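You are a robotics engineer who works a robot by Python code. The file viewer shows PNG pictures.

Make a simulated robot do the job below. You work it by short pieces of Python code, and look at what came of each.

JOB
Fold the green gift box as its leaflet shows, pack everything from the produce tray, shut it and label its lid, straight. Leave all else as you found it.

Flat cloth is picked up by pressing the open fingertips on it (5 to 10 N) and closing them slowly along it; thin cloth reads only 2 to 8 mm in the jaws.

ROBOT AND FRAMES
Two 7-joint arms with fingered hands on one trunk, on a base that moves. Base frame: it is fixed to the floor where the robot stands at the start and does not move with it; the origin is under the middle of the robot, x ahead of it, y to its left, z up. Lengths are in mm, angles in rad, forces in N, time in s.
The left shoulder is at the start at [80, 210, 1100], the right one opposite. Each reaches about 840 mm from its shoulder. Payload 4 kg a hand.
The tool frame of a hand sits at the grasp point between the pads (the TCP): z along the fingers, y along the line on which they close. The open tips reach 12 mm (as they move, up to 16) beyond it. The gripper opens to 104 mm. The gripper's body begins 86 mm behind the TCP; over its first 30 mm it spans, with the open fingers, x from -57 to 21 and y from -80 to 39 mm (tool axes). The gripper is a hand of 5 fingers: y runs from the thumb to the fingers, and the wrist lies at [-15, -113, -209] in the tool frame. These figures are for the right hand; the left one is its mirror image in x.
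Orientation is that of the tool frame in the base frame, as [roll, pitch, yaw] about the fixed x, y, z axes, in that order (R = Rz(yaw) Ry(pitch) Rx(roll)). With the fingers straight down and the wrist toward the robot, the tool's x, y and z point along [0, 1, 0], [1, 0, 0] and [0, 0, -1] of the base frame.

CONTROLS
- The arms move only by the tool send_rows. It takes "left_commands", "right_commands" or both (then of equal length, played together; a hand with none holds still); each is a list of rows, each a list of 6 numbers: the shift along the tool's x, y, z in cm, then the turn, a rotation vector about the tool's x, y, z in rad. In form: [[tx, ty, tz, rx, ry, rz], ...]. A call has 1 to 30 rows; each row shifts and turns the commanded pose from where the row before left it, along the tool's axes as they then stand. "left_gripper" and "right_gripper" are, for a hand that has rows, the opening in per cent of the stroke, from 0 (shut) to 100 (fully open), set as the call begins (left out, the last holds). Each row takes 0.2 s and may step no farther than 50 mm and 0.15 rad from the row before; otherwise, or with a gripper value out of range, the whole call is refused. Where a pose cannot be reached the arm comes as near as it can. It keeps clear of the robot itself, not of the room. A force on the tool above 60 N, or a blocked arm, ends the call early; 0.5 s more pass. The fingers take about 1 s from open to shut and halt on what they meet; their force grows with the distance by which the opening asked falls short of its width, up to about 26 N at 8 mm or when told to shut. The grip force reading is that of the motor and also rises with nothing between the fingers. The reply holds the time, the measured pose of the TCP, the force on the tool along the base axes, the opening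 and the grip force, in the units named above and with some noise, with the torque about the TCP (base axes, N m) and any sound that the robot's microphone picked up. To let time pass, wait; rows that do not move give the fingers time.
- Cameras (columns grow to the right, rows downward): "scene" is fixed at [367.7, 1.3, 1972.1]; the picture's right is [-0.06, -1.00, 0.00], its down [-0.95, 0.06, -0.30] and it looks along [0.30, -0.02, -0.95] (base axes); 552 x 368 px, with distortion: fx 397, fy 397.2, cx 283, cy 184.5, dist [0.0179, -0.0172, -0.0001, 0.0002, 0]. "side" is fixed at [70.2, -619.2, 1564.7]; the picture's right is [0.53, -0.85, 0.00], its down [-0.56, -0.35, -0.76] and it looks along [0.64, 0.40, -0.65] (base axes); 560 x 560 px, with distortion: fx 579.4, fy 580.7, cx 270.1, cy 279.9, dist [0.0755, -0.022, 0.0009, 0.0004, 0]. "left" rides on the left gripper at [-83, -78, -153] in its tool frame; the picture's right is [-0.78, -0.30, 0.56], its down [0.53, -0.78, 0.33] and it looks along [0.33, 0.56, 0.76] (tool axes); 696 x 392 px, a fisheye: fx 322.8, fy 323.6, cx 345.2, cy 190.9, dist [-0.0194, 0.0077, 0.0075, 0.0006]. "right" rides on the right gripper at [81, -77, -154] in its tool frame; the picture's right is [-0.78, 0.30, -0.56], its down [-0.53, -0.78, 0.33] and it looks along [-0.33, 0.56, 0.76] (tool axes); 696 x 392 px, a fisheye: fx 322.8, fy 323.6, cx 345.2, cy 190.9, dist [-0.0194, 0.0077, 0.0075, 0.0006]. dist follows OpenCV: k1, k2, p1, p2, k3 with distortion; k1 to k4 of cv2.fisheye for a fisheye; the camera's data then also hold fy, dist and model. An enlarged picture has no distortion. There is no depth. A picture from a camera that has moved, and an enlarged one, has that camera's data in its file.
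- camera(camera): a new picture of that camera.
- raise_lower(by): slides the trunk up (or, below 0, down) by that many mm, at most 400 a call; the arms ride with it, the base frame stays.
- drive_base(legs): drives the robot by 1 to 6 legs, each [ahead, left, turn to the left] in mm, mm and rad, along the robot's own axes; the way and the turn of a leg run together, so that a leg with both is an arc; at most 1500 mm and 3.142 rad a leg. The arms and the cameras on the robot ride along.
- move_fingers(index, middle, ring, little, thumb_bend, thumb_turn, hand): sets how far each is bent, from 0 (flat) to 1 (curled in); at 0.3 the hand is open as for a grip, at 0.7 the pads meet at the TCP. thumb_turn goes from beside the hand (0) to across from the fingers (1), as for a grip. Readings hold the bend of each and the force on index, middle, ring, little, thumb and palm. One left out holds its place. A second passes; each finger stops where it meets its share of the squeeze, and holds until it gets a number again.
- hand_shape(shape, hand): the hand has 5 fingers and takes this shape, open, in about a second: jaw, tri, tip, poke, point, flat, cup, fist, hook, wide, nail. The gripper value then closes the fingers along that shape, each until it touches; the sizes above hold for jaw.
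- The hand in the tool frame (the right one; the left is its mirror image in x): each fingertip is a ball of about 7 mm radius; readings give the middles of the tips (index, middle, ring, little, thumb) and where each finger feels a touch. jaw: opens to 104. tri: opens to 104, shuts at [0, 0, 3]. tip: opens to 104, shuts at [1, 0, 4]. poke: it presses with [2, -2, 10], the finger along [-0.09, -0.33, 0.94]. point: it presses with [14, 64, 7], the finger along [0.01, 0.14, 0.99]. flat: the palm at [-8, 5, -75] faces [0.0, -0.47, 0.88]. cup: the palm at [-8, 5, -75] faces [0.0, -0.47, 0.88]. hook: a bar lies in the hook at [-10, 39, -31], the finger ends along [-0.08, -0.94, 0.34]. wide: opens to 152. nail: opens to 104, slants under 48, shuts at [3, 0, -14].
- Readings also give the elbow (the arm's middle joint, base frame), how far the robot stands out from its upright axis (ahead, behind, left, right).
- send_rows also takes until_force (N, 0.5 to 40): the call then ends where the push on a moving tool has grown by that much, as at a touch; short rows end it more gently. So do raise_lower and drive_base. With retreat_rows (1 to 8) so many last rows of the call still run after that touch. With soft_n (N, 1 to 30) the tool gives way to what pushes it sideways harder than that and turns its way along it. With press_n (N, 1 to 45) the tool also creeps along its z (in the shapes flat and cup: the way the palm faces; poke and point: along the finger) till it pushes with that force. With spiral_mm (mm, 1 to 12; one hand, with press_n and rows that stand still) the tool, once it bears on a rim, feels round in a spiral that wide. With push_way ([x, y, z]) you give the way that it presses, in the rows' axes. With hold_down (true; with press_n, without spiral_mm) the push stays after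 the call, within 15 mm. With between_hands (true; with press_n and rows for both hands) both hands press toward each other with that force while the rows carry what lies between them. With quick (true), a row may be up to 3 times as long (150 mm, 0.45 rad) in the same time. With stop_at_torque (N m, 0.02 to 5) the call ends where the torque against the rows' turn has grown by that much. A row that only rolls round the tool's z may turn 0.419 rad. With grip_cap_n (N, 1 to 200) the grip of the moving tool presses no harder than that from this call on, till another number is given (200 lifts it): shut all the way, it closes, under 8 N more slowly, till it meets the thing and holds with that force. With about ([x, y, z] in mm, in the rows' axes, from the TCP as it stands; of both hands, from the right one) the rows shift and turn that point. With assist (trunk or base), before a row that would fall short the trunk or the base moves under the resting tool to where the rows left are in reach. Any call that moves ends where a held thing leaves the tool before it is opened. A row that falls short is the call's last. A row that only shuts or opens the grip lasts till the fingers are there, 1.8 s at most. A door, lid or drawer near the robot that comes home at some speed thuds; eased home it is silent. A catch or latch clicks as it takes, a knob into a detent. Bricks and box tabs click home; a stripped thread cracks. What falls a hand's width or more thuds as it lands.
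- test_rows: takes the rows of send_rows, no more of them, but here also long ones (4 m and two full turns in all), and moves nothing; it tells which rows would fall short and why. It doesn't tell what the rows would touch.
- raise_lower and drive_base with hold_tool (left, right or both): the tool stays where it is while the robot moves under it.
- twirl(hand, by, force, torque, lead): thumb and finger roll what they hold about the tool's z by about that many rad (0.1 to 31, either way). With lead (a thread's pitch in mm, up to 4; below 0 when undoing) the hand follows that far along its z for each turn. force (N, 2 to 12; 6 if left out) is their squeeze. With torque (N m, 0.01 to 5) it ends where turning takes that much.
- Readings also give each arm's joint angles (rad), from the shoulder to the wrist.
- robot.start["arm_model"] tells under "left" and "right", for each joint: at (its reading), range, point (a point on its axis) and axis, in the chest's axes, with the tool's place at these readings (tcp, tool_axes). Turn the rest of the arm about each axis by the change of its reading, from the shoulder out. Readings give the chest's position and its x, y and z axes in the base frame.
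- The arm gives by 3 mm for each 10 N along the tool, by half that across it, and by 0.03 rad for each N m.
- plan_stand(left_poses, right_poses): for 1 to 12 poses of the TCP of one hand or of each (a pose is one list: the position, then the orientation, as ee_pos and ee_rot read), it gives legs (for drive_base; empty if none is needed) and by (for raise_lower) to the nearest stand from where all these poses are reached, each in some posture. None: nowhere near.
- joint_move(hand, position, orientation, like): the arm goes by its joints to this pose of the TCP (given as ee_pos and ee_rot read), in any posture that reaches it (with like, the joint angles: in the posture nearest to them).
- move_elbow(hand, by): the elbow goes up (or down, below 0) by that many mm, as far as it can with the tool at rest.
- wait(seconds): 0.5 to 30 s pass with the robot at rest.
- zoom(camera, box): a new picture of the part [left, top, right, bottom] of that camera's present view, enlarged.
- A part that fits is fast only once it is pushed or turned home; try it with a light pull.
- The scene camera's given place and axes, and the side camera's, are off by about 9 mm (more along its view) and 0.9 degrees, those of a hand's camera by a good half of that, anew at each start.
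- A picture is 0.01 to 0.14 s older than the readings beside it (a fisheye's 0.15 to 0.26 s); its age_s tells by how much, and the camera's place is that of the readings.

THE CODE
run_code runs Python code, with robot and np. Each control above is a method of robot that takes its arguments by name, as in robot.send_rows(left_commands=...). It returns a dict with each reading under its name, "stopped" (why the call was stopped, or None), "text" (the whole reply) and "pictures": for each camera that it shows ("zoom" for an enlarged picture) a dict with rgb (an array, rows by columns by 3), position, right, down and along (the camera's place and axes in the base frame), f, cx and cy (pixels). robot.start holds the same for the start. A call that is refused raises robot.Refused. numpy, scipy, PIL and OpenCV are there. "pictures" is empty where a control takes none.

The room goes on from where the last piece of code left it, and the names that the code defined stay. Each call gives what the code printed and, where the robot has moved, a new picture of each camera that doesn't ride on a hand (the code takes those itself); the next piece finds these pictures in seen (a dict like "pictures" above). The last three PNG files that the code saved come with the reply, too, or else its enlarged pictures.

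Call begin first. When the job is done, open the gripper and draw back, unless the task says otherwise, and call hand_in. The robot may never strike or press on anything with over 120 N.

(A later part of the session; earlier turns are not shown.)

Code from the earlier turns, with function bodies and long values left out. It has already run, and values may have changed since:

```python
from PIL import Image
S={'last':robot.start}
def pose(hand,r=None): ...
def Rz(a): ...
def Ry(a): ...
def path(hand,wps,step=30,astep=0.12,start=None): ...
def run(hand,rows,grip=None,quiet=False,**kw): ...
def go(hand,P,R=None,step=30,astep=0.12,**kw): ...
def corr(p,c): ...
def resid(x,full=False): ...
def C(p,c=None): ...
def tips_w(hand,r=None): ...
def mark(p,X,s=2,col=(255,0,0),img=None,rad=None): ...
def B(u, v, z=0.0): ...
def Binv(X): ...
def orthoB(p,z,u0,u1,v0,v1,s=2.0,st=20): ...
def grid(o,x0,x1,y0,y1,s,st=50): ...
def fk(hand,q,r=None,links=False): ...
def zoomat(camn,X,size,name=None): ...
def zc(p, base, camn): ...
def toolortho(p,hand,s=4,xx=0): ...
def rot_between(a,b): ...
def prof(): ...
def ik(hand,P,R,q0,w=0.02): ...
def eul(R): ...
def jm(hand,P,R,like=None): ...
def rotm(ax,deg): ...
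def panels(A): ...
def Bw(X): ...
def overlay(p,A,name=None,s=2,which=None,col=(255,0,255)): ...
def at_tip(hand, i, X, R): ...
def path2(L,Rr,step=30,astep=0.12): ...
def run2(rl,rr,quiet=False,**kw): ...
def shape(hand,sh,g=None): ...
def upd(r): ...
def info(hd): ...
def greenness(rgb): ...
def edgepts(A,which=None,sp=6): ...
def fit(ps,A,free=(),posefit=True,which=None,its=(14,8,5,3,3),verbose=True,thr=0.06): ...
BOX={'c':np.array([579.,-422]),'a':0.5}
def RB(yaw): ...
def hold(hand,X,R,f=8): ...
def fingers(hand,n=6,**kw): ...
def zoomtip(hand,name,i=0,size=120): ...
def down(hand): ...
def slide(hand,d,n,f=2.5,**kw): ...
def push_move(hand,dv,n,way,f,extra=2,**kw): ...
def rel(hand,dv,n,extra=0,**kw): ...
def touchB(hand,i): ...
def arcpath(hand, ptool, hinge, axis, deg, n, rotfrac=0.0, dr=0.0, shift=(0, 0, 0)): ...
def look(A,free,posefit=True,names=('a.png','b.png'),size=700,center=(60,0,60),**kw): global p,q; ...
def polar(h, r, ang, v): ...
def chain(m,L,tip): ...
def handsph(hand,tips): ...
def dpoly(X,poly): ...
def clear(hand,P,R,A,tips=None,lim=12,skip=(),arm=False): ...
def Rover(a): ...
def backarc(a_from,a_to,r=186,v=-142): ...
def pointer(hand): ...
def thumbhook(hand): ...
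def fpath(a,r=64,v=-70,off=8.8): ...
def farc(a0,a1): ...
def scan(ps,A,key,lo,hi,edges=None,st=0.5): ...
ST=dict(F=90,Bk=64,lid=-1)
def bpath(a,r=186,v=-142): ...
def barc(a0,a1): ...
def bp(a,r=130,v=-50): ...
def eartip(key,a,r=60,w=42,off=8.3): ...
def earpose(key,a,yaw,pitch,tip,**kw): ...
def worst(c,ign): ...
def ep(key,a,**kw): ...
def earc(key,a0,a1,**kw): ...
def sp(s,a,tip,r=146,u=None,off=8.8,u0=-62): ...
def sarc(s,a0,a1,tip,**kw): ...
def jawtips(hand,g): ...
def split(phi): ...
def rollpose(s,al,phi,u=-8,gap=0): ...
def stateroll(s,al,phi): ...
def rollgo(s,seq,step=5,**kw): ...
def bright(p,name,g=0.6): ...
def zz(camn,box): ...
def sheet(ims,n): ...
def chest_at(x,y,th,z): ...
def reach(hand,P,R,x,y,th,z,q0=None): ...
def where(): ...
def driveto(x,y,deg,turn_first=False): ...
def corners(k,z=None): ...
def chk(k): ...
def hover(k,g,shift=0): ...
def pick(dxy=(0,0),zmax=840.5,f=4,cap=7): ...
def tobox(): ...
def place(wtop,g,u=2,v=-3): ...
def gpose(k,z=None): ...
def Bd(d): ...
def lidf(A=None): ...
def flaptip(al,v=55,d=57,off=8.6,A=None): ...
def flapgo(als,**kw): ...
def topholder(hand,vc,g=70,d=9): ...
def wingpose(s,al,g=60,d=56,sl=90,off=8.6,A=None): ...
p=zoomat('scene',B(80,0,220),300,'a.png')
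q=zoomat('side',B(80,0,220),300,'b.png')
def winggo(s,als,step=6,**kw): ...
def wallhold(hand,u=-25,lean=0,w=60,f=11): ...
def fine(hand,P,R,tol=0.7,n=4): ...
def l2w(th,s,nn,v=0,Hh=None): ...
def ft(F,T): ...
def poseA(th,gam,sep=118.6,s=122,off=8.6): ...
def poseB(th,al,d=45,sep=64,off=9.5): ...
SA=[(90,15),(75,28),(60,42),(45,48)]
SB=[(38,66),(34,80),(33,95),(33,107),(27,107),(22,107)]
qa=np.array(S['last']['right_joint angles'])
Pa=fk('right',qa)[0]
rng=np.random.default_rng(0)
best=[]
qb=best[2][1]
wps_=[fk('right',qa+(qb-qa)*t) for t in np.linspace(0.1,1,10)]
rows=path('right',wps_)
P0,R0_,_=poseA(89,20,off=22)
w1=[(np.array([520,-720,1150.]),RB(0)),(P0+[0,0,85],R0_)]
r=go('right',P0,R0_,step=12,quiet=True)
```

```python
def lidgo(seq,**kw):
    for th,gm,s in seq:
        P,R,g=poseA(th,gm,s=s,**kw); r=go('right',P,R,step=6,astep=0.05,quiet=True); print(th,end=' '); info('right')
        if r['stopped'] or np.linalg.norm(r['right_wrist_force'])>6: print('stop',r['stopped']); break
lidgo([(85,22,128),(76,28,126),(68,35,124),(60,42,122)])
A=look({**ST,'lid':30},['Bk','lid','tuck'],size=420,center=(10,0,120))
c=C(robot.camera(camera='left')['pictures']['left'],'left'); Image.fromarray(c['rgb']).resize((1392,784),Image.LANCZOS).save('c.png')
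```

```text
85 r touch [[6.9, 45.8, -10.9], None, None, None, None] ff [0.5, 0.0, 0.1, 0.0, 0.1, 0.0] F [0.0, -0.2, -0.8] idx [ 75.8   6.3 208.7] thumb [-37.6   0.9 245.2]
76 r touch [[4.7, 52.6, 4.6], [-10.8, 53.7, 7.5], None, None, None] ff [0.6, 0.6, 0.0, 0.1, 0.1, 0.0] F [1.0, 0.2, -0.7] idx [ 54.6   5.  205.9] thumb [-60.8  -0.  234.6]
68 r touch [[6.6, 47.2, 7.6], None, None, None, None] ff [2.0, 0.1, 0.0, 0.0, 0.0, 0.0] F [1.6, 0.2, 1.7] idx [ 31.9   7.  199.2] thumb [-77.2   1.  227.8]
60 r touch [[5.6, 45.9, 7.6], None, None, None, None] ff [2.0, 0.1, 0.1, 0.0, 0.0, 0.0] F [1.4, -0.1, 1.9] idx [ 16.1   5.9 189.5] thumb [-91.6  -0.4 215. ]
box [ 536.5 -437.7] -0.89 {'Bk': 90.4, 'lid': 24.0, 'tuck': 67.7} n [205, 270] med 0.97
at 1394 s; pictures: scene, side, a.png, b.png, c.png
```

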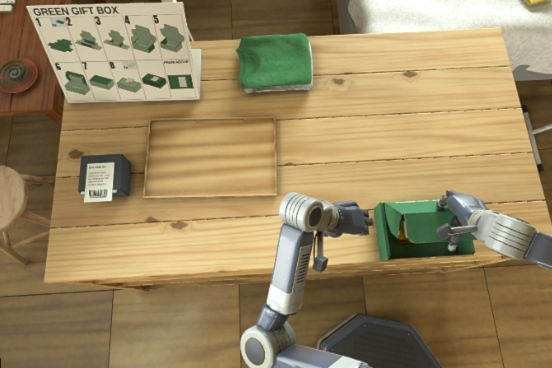

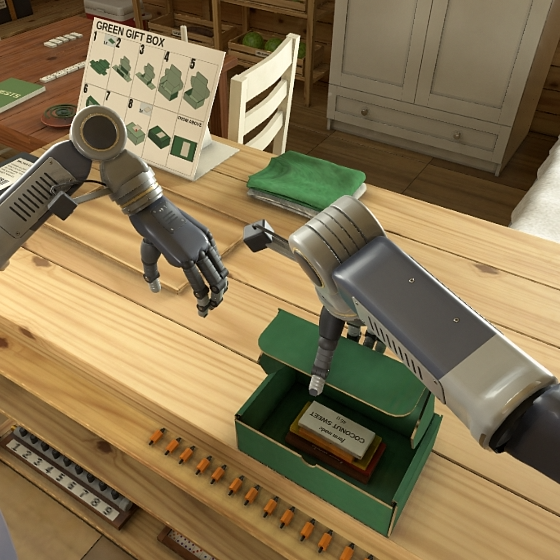

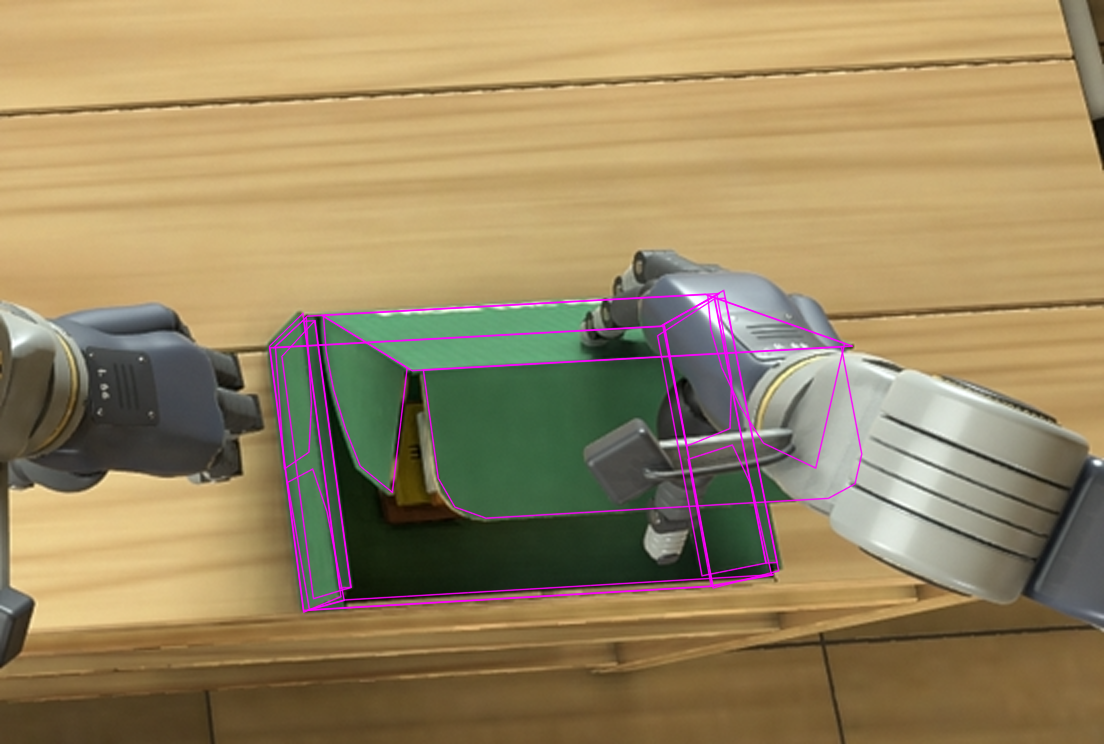

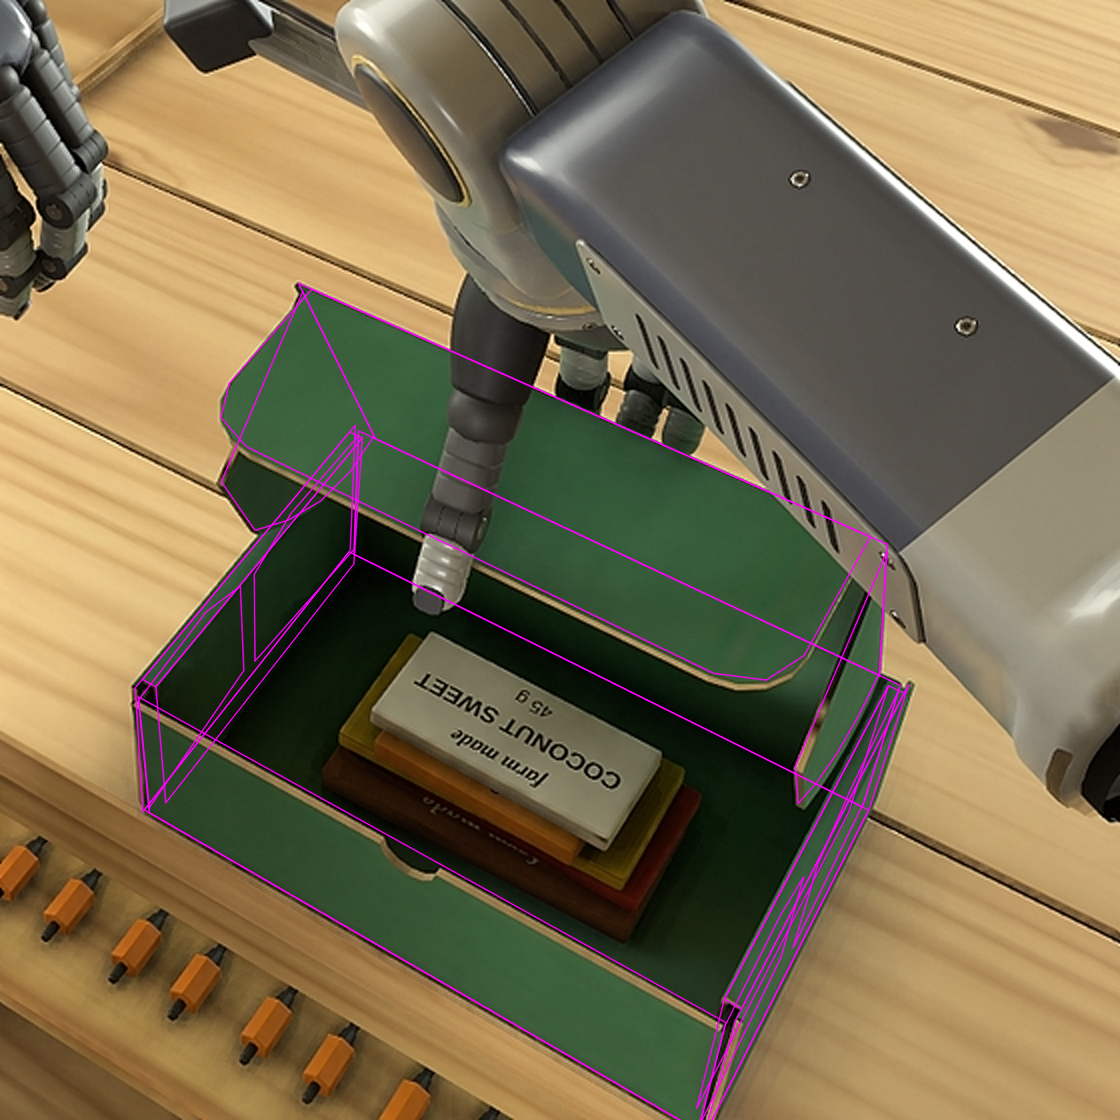

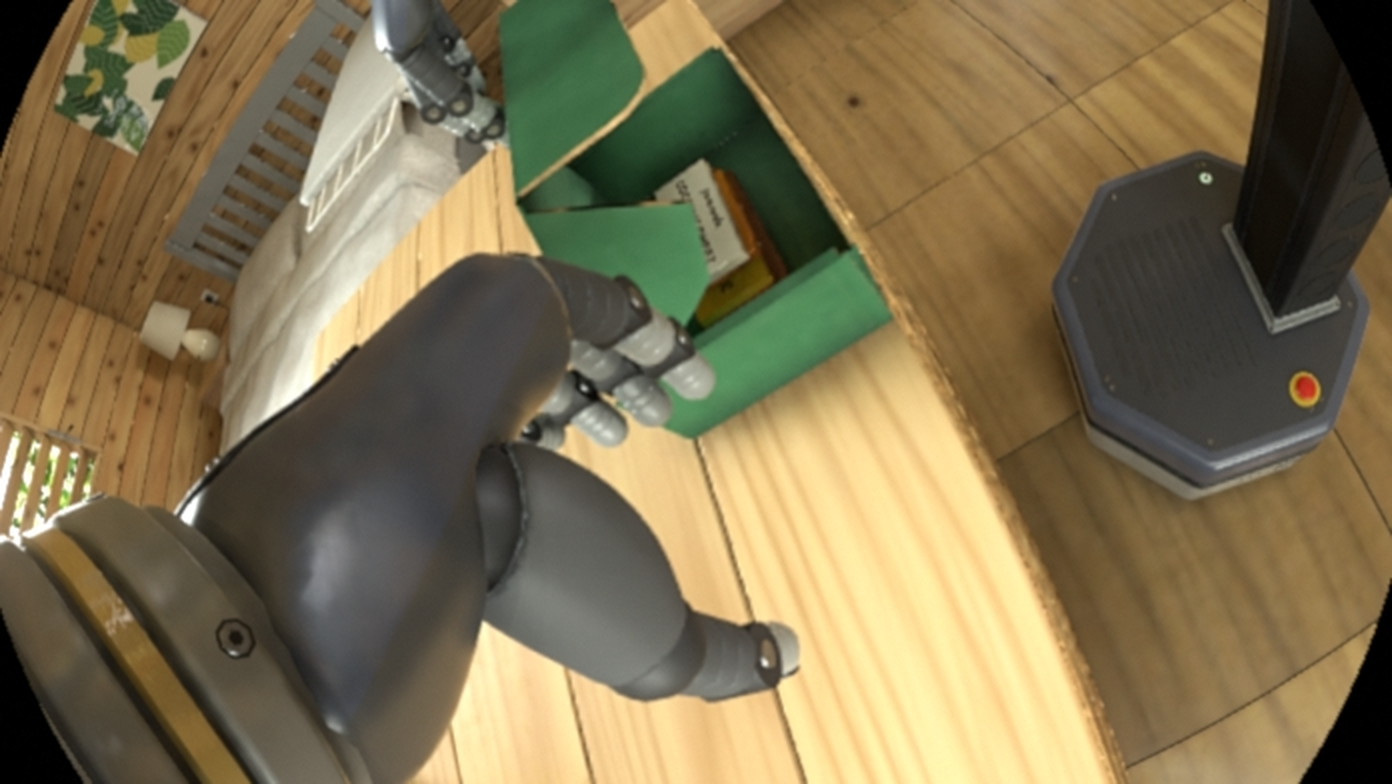

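```python
z1=zoomat('scene',B(50,110,85),110); z2=zoomat('side',B(50,-110,85),110); z3=zoomat('side',B(50,110,85),110); z4=zoomat('scene',B(50,-110,85),110)
br=lambda im: np.clip(255*(im/200.)**0.7,0,255).astype(np.uint8)
Image.fromarray(br(sheet([z1['rgb'],z4['rgb'],z3['rgb'],z2['rgb']],2))).save('a.png')
r=upd(robot.wait(seconds=1.5)); print(r['right_wrist_force'],r['right_finger forces'])
```

```text
[2.1, -0.2, -0.3] [1.8, 0.0, 0.0, 0.0, 0.0, 0.1]
at 1395 s; pictures: scene, side, a.png
```

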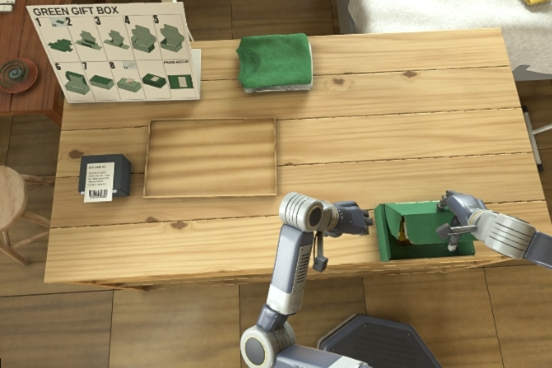

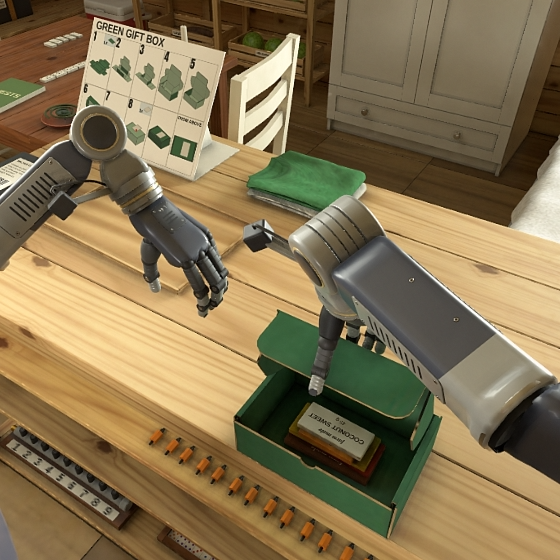

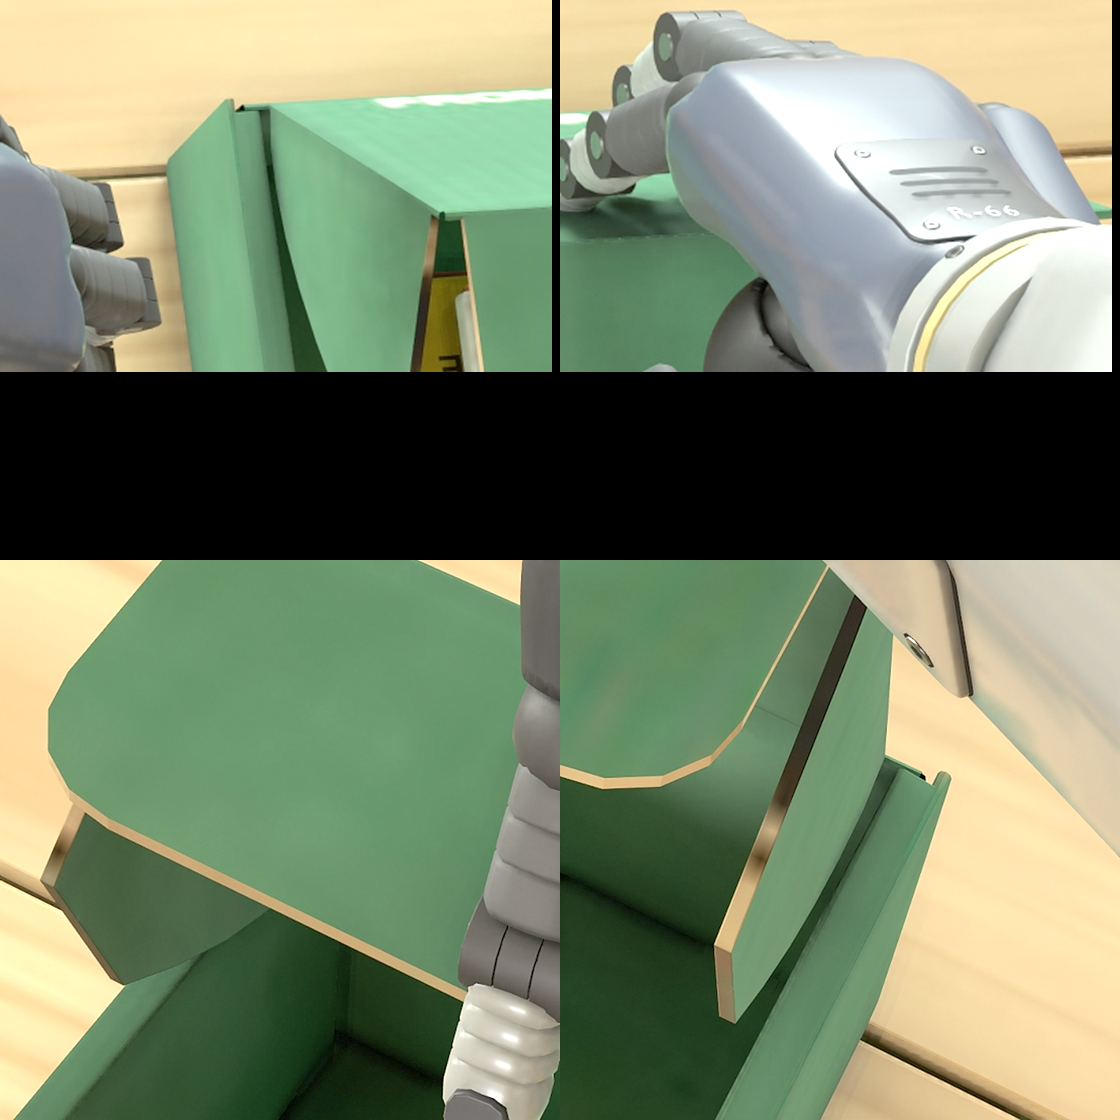

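```python
lidgo([(75,30,122),(88,22,124)],off=12)
P,R=pose('right'); r=go('right',P+Bd([15,0,85]),R,step=12,quiet=True)
A=look({**ST,'lid':3,'Bk':89.5},['Bk','lid','tuck'],size=460,center=(20,0,160)); ST.update({k:float(A[k]) for k in ('Bk','lid','tuck')})
Rl=RB(-90)@Ry(28)
for lid in (5,30,40): print(lid,clear('left',B(-46,115,68),Rl,{**ST,'lid':lid,'F':86},tips=jawtips('left',8),lim=15,arm=True,skip=('eFL','eBL','sL','iL','rL')))
print(pose('right')[0],S['last']['right_elbow'])
```

```text
75 r touch [[6.1, 46.5, 8.8], None, None, None, None] ff [0.4, 0.0, 0.1, 0.1, 0.0, 0.0] F [0.5, 0.4, 1.0] idx [ 48.7   5.9 204.1] thumb [-57.3   1.1 234.9]
88 r touch None ff [0.0, 0.1, 0.0, 0.0, 0.2, 0.0] F [0.0, 0.2, 0.2] idx [ 84.9   4.3 205.5] thumb [-26.7  -0.7 247.8]
box [ 534.2 -437.9] -0.69 {'Bk': 89.8, 'lid': 8.8, 'tuck': 67.8} n [369, 348] med 0.52
5 {'index1-F': 9, 'index2-F': 8}
30 {'index1-F': 9, 'index2-F': 8, 'ring3-wL': 14, 'little1-wL': 5, 'little2-wL': 6, 'little3-wL': -4, 'palm-wL': 4}
40 {'index1-F': 9, 'index2-F': 8, 'little1-tuck': 8, 'palm-tuck': 0, 'ring2-wL': 10, 'ring3-wL': 0, 'little1-wL': 5, 'little2-wL': 6, 'little3-wL': -4, 'palm-wL': 5}
[ 582.5 -438.2 1133.1] [347.8, -664.6, 1281.7]
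at 1400 s; pictures: scene, side, a.png, b.png
```

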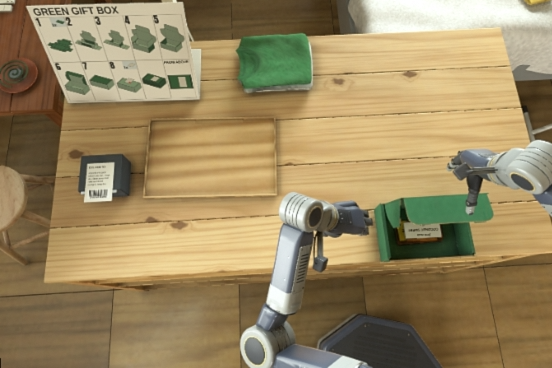

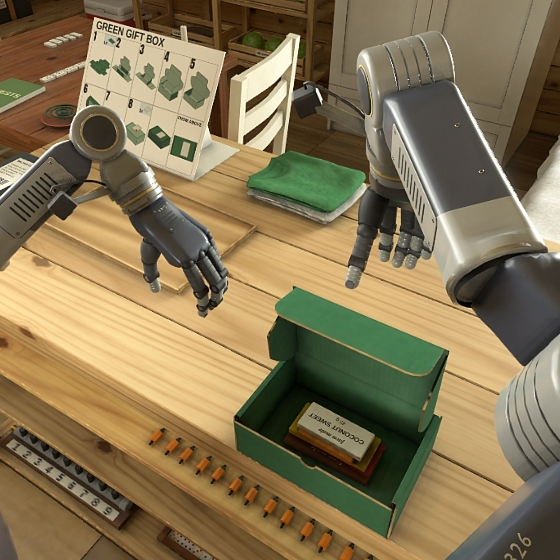

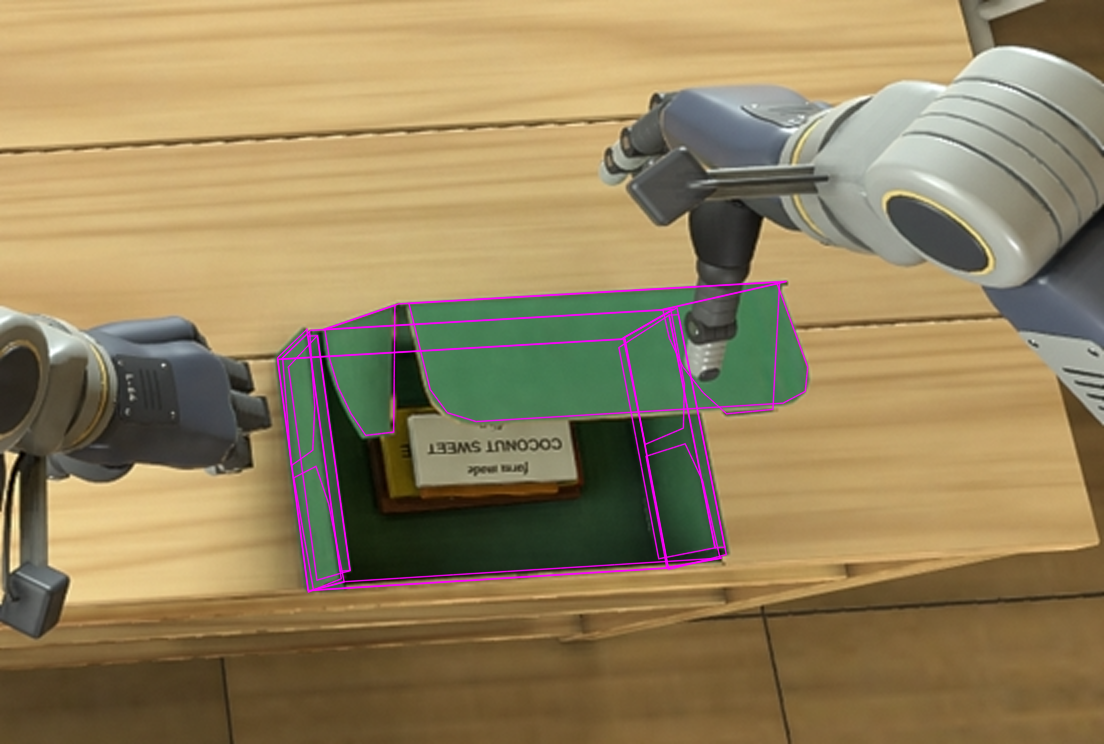

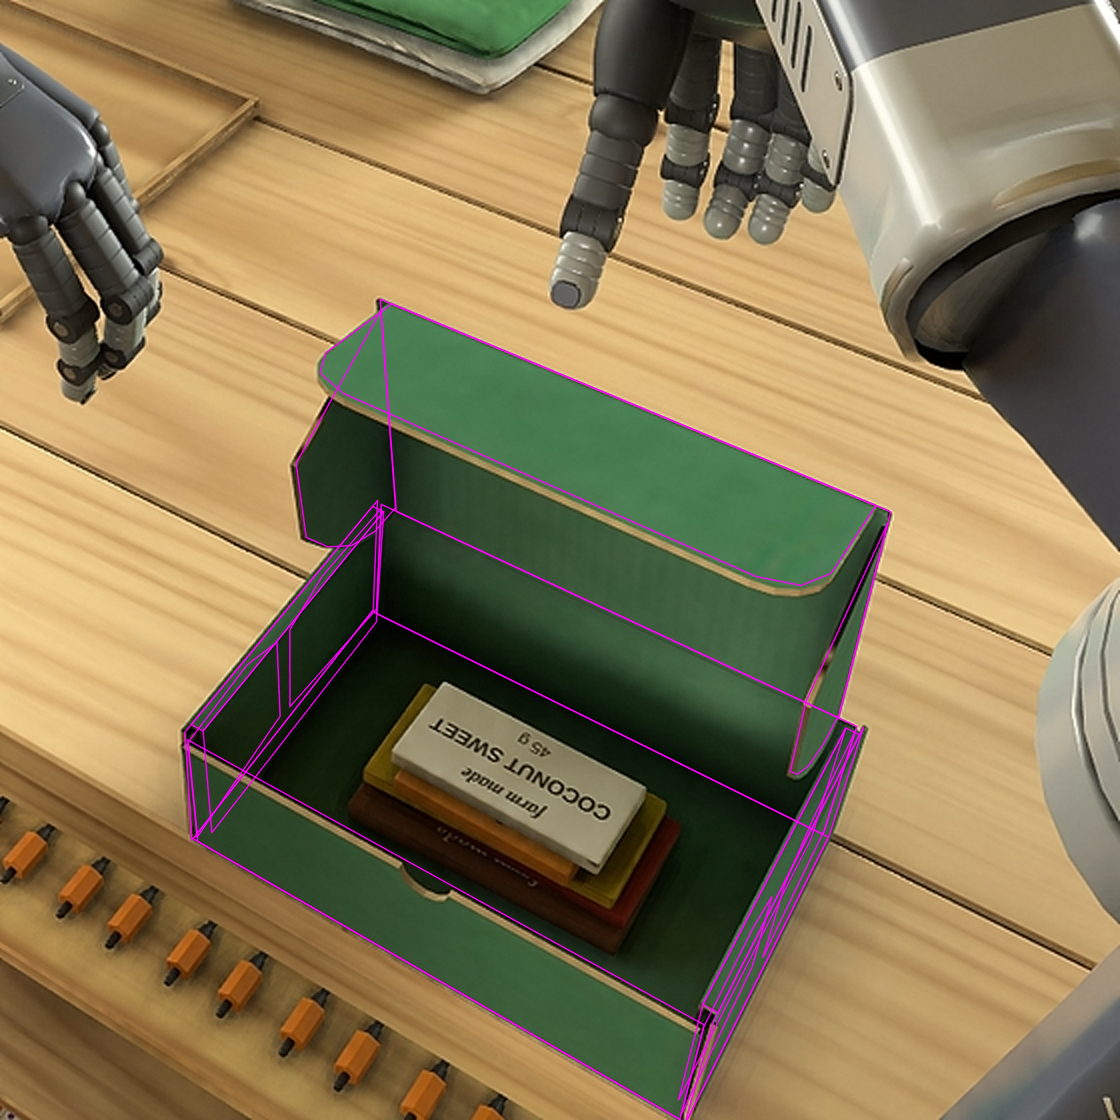

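```python
ST['F']=86
Rf=RB(-97)@Ry(60); T=jawtips('left',70); W=np.array([Rz(-BOX['a'])@Rf@t for t in T]); print(W.round(1))
Pf=B(-80.5-8.3-W[:,0].max(),5,36)
print(clear('left',Pf,Rf,ST,tips=T,lim=14,arm=True))
wl=[(B(-130,230,150),RB(-90)@Ry(40)),(Pf+Bd([-35,0,20]),Rf),(Pf,Rf),(Pf+Bd([45,0,0]),Rf)]
print(robot.test_rows(left_commands=path('left',wl,200,1))['text'].split('\n')[0])
r=run('left',path('left',wl[:2],20),quiet=True,grip=70); print(r['stopped'],Binv(pose('left')[0]),Binv(wl[1][0]),r['left_elbow'],r['left_joint angles'])
print(Binv(tips_w('left')).round(1))
```

```text
[[ -5.  -43.4  -7.1]
 [  3.6 -44.5   7.5]
 [  8.2 -46.   23.8]
 [  4.  -44.5  44.2]
 [  7.5  43.1  -1.3]]
{'middle3-F': 6, 'ring2-F': 14, 'ring3-F': 0, 'little3-F': 3, 'thumb3-F': 2}
left hand would fall short: row 1, 2, 3, 4 (row 1: joint 1, 6 at its end (1 is at the shoulder); short by 16.0 mm and 0.105 rad; another posture of the arm reaches the last pose; with assist the robot looks for a place from which the rows are in reach)
None [-111.8  231.8  156. ] [-132.    5.   56.] [151.1, -193.6, 933.1] [1.885, 0.113, -0.965, 2.302, 1.114, -2.011, -1.74]
[[-114.9  189.1  149.3]
 [-100.4  188.8  158.8]
 [ -87.4  187.3  171.2]
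 [ -83.6  186.9  190.7]
 [-110.8  275.8  153.2]]
at 1402 s; pictures: scene, side
```

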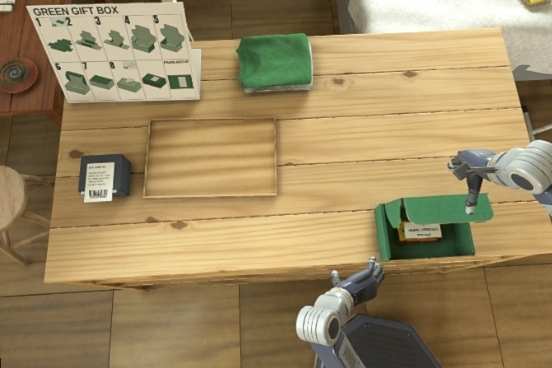

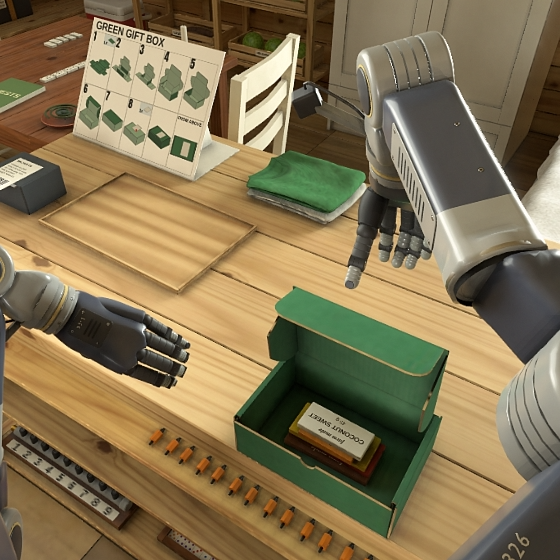

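```python
def frontpose(lean,g=70,w=36,v=5):
    T=jawtips('left',g); best_=None
    for yw in np.arange(-110,-80,0.5):
        R=RB(yw)@Ry(lean); W=np.array([Rz(-BOX['a'])@R@t for t in T]); e=abs(W[:4,0].max()-W[4,0]-1)
        if best_ is None or e<best_[0]: best_=(e,R,W)
    _,R,W=best_; return B(-80.5-8.3-W[:,0].max(),v,w),R
for base_ in ((36,-398,-15),(0,-400,0),(-40,-420,0)):
    for lean in (35,48,60):
        P,R=frontpose(lean); print(base_,lean,reach('left',P,R,*base_,1226,q0=[1.0,0.8,-1.2,2.0,1.0,-1.4,-1.0]),clear('left',P,R,ST,tips=jawtips('left',70),lim=4))
```

```text
(36, -398, -15) 35 (np.float64(0.0), np.float64(0.0), array([ 0.8, -0.3, -0.7,  2. ,  0.5, -1.4, -1.9]), 'sw', np.float64(283.0), 'elb', array([  80., -246.,  940.])) {'little3-F': -1, 'thumb3-F': 2}
(36, -398, -15) 48 (np.float64(0.0), np.float64(0.0), array([ 0.6, -0.5, -0.5,  2.1,  0.6, -1. , -2.1]), 'sw', np.float64(276.0), 'elb', array([  19., -249.,  966.])) {'ring3-F': 0, 'little3-F': -1, 'thumb3-F': 2}
(36, -398, -15) 60 (np.float64(0.0), np.float64(0.0), array([ 1.6,  0.7, -2.6,  2. , -0.7, -0.5, -0. ]), 'sw', np.float64(289.0), 'elb', array([ 216.,   -5., 1015.])) {'ring3-F': 0, 'little3-F': 3, 'thumb3-F': 2}
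(0, -400, 0) 35 (np.float64(0.0), np.float64(0.0), array([ 0.8,  0.5, -1.5,  1.7,  0.9, -1. , -1.3]), 'sw', np.float64(357.0), 'elb', array([169., -72., 964.])) {'little3-F': -1, 'thumb3-F': 2}
(0, -400, 0) 48 (np.float64(0.0), np.float64(0.0), array([ 1.1,  0.5, -1.9,  1.8,  0.6, -0.7, -1.2]), 'sw', np.float64(338.0), 'elb', array([131., -59., 960.])) {'ring3-F': 0, 'little3-F': -1, 'thumb3-F': 2}
(0, -400, 0) 60 (np.float64(0.0), np.float64(0.0), array([ 1.3,  0.4, -2.1,  1.8,  0.2, -0.4, -1.1]), 'sw', np.float64(341.0), 'elb', array([100., -56., 956.])) {'ring3-F': 0, 'little3-F': 3, 'thumb3-F': 2}
(-40, -420, 0) 35 (np.float64(0.0), np.float64(0.0), array([ 0.7,  0.6, -1.4,  1.6,  1. , -1. , -1.4]), 'sw', np.float64(384.0), 'elb', array([149., -88., 974.])) {'little3-F': -1, 'thumb3-F': 2}
(-40, -420, 0) 48 (np.float64(0.0), np.float64(0.0), array([ 0.9,  0.5, -1.6,  1.7,  0.8, -0.7, -1.4]), 'sw', np.float64(362.0), 'elb', array([101., -85., 959.])) {'ring3-F': 0, 'little3-F': -1, 'thumb3-F': 2}
(-40, -420, 0) 60 (np.float64(0.0), np.float64(0.0), array([ 1.1,  0.5, -1.9,  1.7,  0.5, -0.4, -1.3]), 'sw', np.float64(361.0), 'elb', array([ 79., -73., 960.])) {'ring3-F': 0, 'little3-F': 3, 'thumb3-F': 2}
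at 1402 s; pictures: none, as the robot has not moved
```

```python
P,R=pose('right'); r=go('right',P+[-30,-60,30],R,quiet=True); print(pose('right')[0],tips_w('right')[:,2].min())
driveto(0,-400,0,turn_first=True); print(pose('left')[0],pose('right')[0])
Pf,Rf=frontpose(52)
wl=[(B(-125,150,130),Rf),(Pf+Bd([-25,0,15]),Rf),(Pf,Rf),(Pf+Bd([45,0,0]),Rf)]
t=robot.test_rows(left_commands=path('left',wl,200,1))['text'].split('\n')[0]; print(t)
if t.startswith('every'):
    r=run('left',path('left',wl[:2],20),quiet=True); print(r['stopped'],Binv(pose('left')[0]),Binv(wl[1][0]),r['left_elbow'],r['left_joint angles'])
print(Binv(tips_w('left')).round(1))
```

```text
[ 551.8 -499.7 1160.8] 1136.7527069158634
base (-4.3, -402.5, 0.007) None out [612.0, 270.0, 428.0, 314.0]
[ 320.6 -108.6  975.7] [ 520.7 -359.  1163.4]
left hand would fall short: row 3 (row 3: the arm would meet the robot's body; short by 25.0 mm and 0.0 rad; another posture of the arm reaches the last pose; with assist the robot looks for a place from which the rows are in reach)
[[-209.2  284.8  149.2]
 [-195.2  288.3  158.7]
 [-182.3  290.3  171.1]
 [-178.6  291.   190.7]
 [-228.2  369.4  152.7]]
at 1406 s; pictures: scene, side
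```

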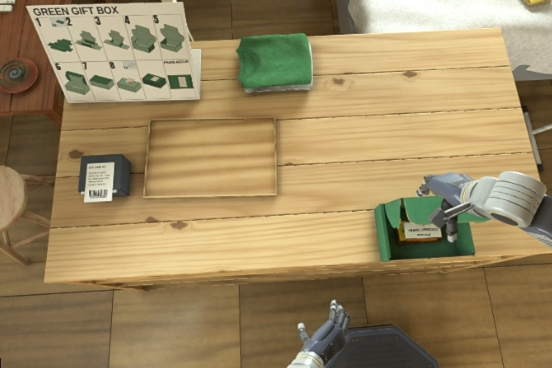

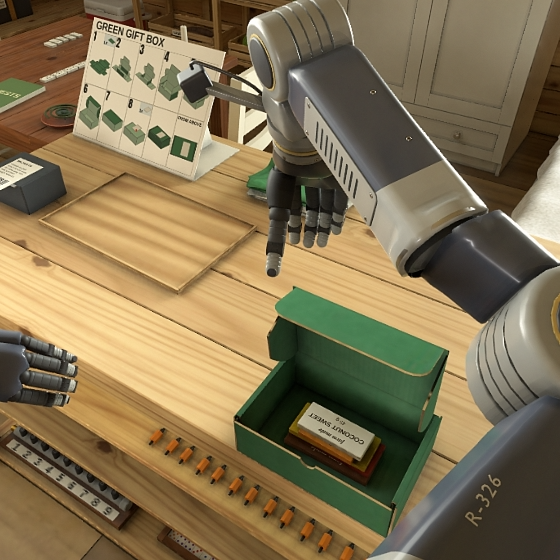

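```python
print(S['last']['left_joint angles'],S['last']['left_elbow'])
t=robot.test_rows(left_commands=path('left',wl[:1],200,1))['text'].split('\n')[0]; print(t)
r=go('left',*wl[0],step=20,quiet=True); print(r['stopped'],r['left_joint angles'],r['left_elbow'])
r=upd(robot.move_elbow(hand='left',by=60)); print(r['stopped'],r['left_joint angles'],r['left_elbow'])
t=robot.test_rows(left_commands=path('left',wl[1:],200,1))['text'].split('\n')[0]; print(t)
```

```text
[1.883, 0.113, -0.96, 2.3, 1.117, -2.012, -1.74] [52.1, -174.6, 928.4]
every row is in reach
None [1.311, -0.237, -0.99, 2.173, 0.808, -1.639, -2.206] [38.3, -264.9, 938.8]
None [1.82, -0.698, -1.187, 2.175, 0.449, -1.934, -2.623] [106.1, -383.3, 1002.5]
every row is in reach
at 1410 s; pictures: scene, side
```

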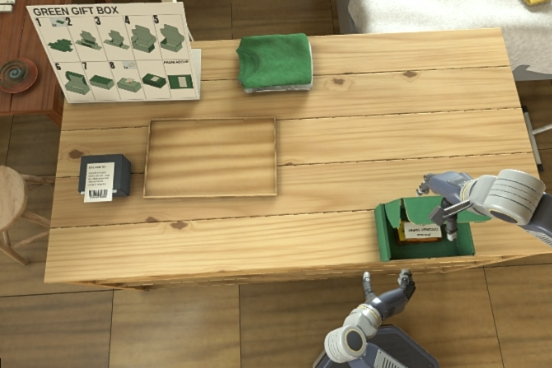

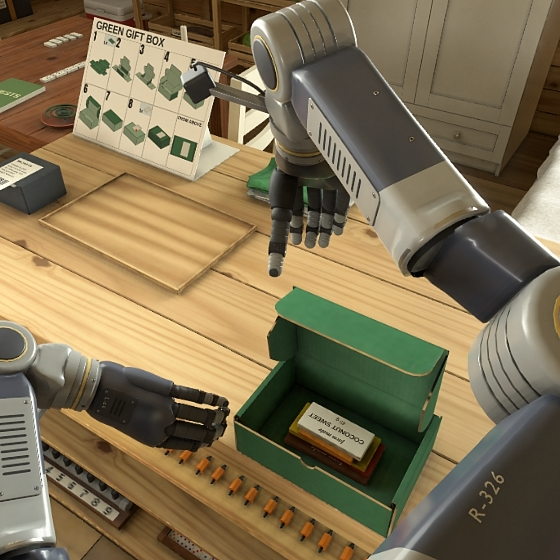

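```python
r=upd(robot.move_elbow(hand='left',by=-60)); print(r['stopped'],r['left_joint angles'],r['left_elbow'])
Pq=np.array([470,-60,1010.]); Rq=RB(-80)@Ry(25)
t=robot.test_rows(left_commands=path('left',[(Pq,Rq)],200,1))['text'].split('\n')[0]; print(t)
r=go('left',Pq,Rq,step=20,quiet=True); print(r['stopped'],r['left_ee_pos'],r['left_joint angles'],r['left_elbow'])
qq,e,ea=ik('left',Pq,Rq,np.array([1.4,1.1,-1.4,1.9,1.2,-1.3,-0.7])); print(qq.round(2),e,fk('left',qq,links=True)[2][3])
try: jm('left',Pq,Rq,like=qq)
except robot.Refused as ex: print(ex)
t=robot.test_rows(left_commands=path('left',wl,200,1))['text'].split('\n')[0]; print(t)
```

```text
None [1.506, -0.34, -1.117, 2.173, 0.735, -1.717, -2.292] [50.3, -295.5, 949.3]
every row is in reach
None [471.3, -59.7, 1011.3] [1.23, 0.885, -0.852, 1.658, 1.401, -1.663, -1.438] [135.8, 29.5, 1025.8]
[ 1.4  1.1 -1.2  1.6  1.6 -1.4 -1.4] 0.014968255888451827 [ 107.    74.4 1080.2]
l pos [469.5, -60.3, 1010.9] rot [-3.141, -0.442, 0.16] F [0.6, -0.1, -0.4] w 73.3 ff [0.1, 0.0, 0.0, 0.0, 0.0, 0.1]
  q [1.367, 1.04, -1.105, 1.662, 1.58, -1.477, -1.426] elbow [110.8, 61.8, 1069.8]
every row is in reach
at 1416 s; pictures: scene, side
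```

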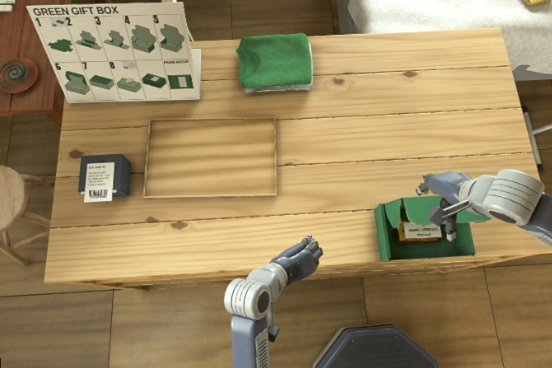

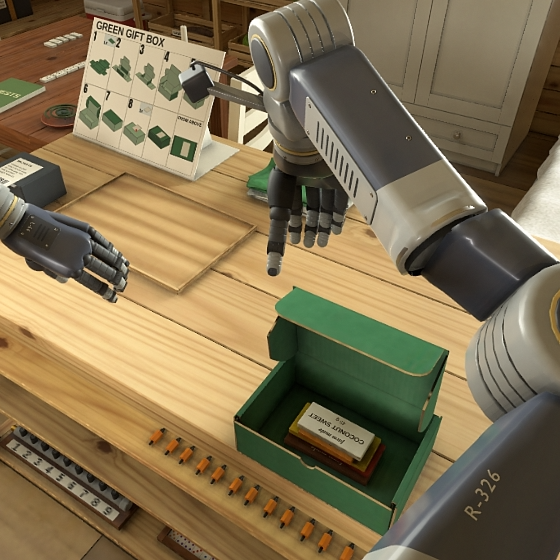

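```python
r=run('left',path('left',wl[:2],20),quiet=True); print(r['stopped'],Binv(pose('left')[0]),Binv(wl[1][0]),r['left_elbow'],r['left_joint angles'])
assert np.linalg.norm(pose('left')[0]-wl[1][0])<8
r=go('left',Pf+Bd([-6,0,0]),Rf,step=6,quiet=True); info('left')
r=go('left',Pf+Bd([36,0,0]),Rf,step=3,quiet=True,until_force=6); print(r['stopped']); info('left'); print(r['left_elbow'])
BOX['c']=BOX['c']+Bd([32,0,0])[:2]
A=look(ST,['Bk','lid','tuck'],size=460,center=(20,0,140)); ST.update({k:float(A[k]) for k in ('Bk','lid','tuck')}); print(scan([p,q],A,'F',75,100))
```

```text
None [-122.5    7.1   52.5] [-123.5    5.    51. ] [69.2, -84.2, 944.9] [1.468, 0.312, -2.182, 1.923, 0.471, -0.698, -1.37]
l touch None ff [0.1, 0.1, 0.1, 0.0, 0.0, 0.1] F [-0.6, 0.7, -0.8] idx [-110.9  -39.5   27.6] thumb [-94.1  45.5  32.6]
None
l touch [None, None, [31.3, 46.1, 8.7], None, None] ff [0.0, 0.0, 0.8, 0.0, 0.1, 0.1] F [-0.3, 0.5, -0.6] idx [-73.1 -37.1  27.5] thumb [-55.3  47.7  32.6]
[51.1, -217.1, 929.4]
box [ 574.6 -438.7] -0.94 {'Bk': 94.6, 'lid': 3.7, 'tuck': 66.9} n [284, 253] med 0.57
[(81.5, 0.022), (82.5, 0.126)]
at 1426 s; pictures: scene, side, a.png, b.png
```

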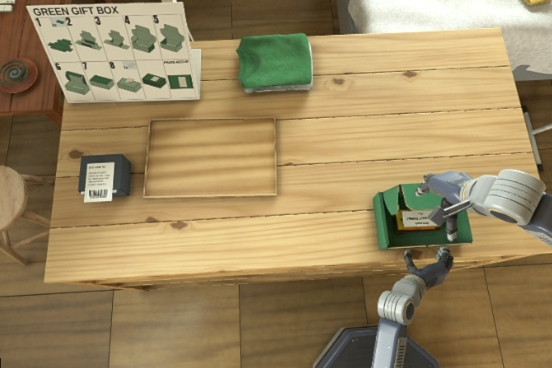

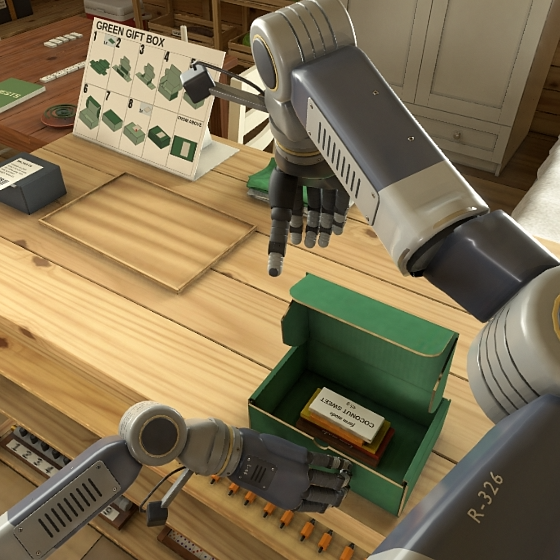

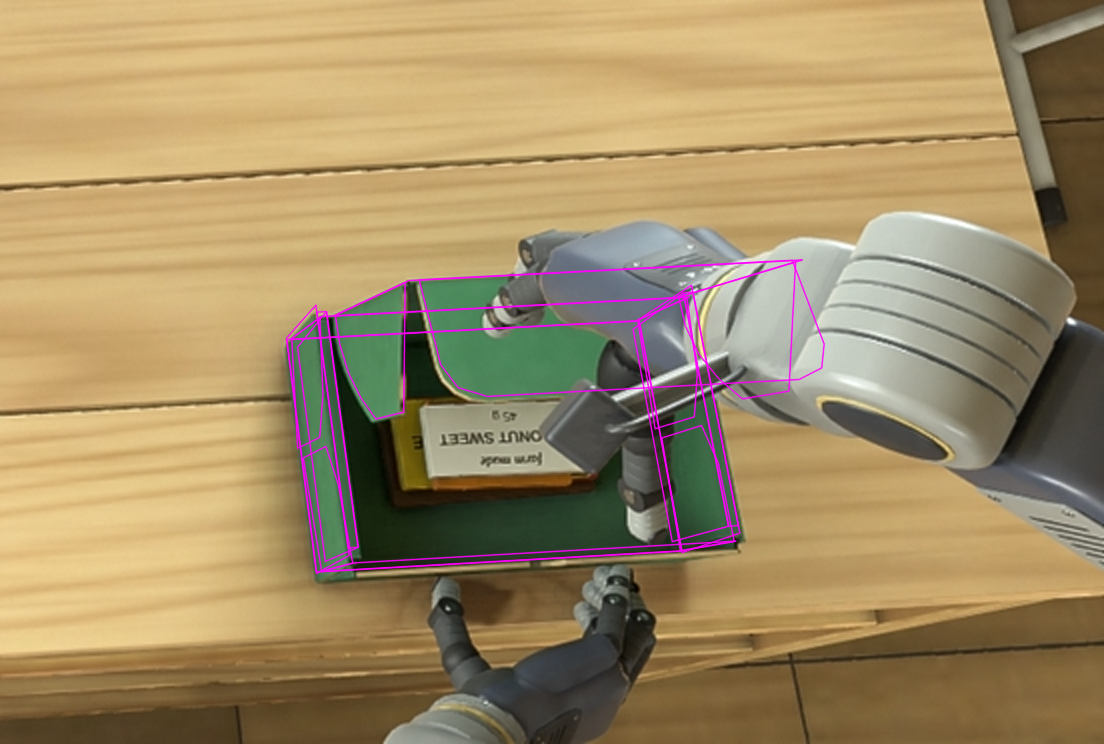

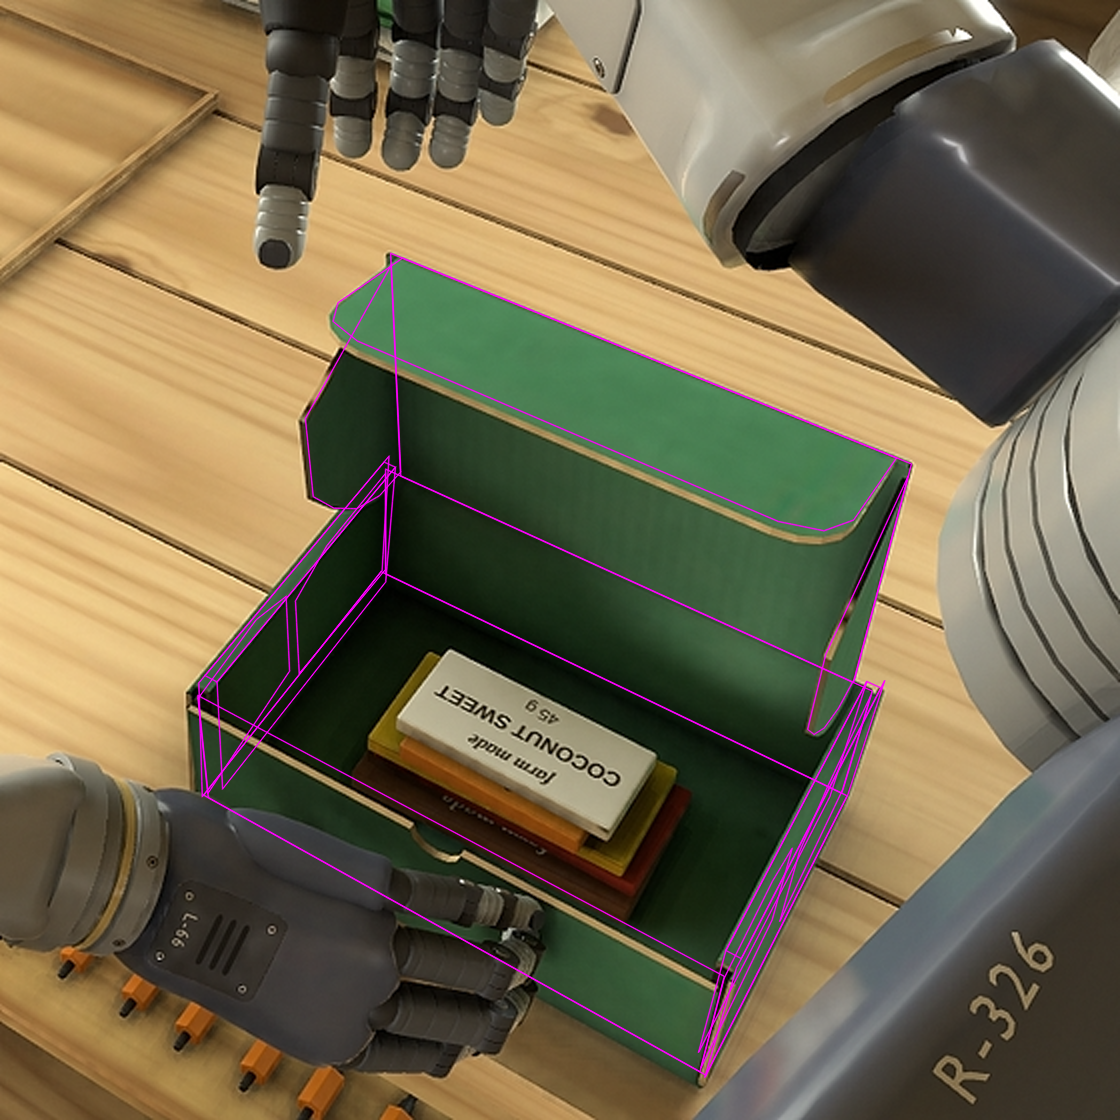

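```python
ST.update(Bk=89.8,lid=8.8,tuck=67.8); BOX['c']=np.array([568.,-438.6])
A=look(ST,['lid'],size=460,center=(20,0,140)); print(scan([p,q],A,'F',75,100)); ST['lid']=float(A['lid'])
P0,R0_,_=poseA(82,24,off=22,s=126)
print(robot.test_rows(right_commands=path('right',[(P0+[0,0,85],R0_),(P0,R0_)]+[poseA(*x)[:2] for x in SA[1:]]+[poseB(*x)[:2] for x in SB],200,1))['text'].split('\n')[0])
```

```text
box [ 568.6 -438.5] -0.83 {'lid': 8.8} n [254, 302] med 0.88
[(85.5, 0.027), (86.5, 0.122)]
every row is in reach
at 1426 s; pictures: scene, side, a.png, b.png
```

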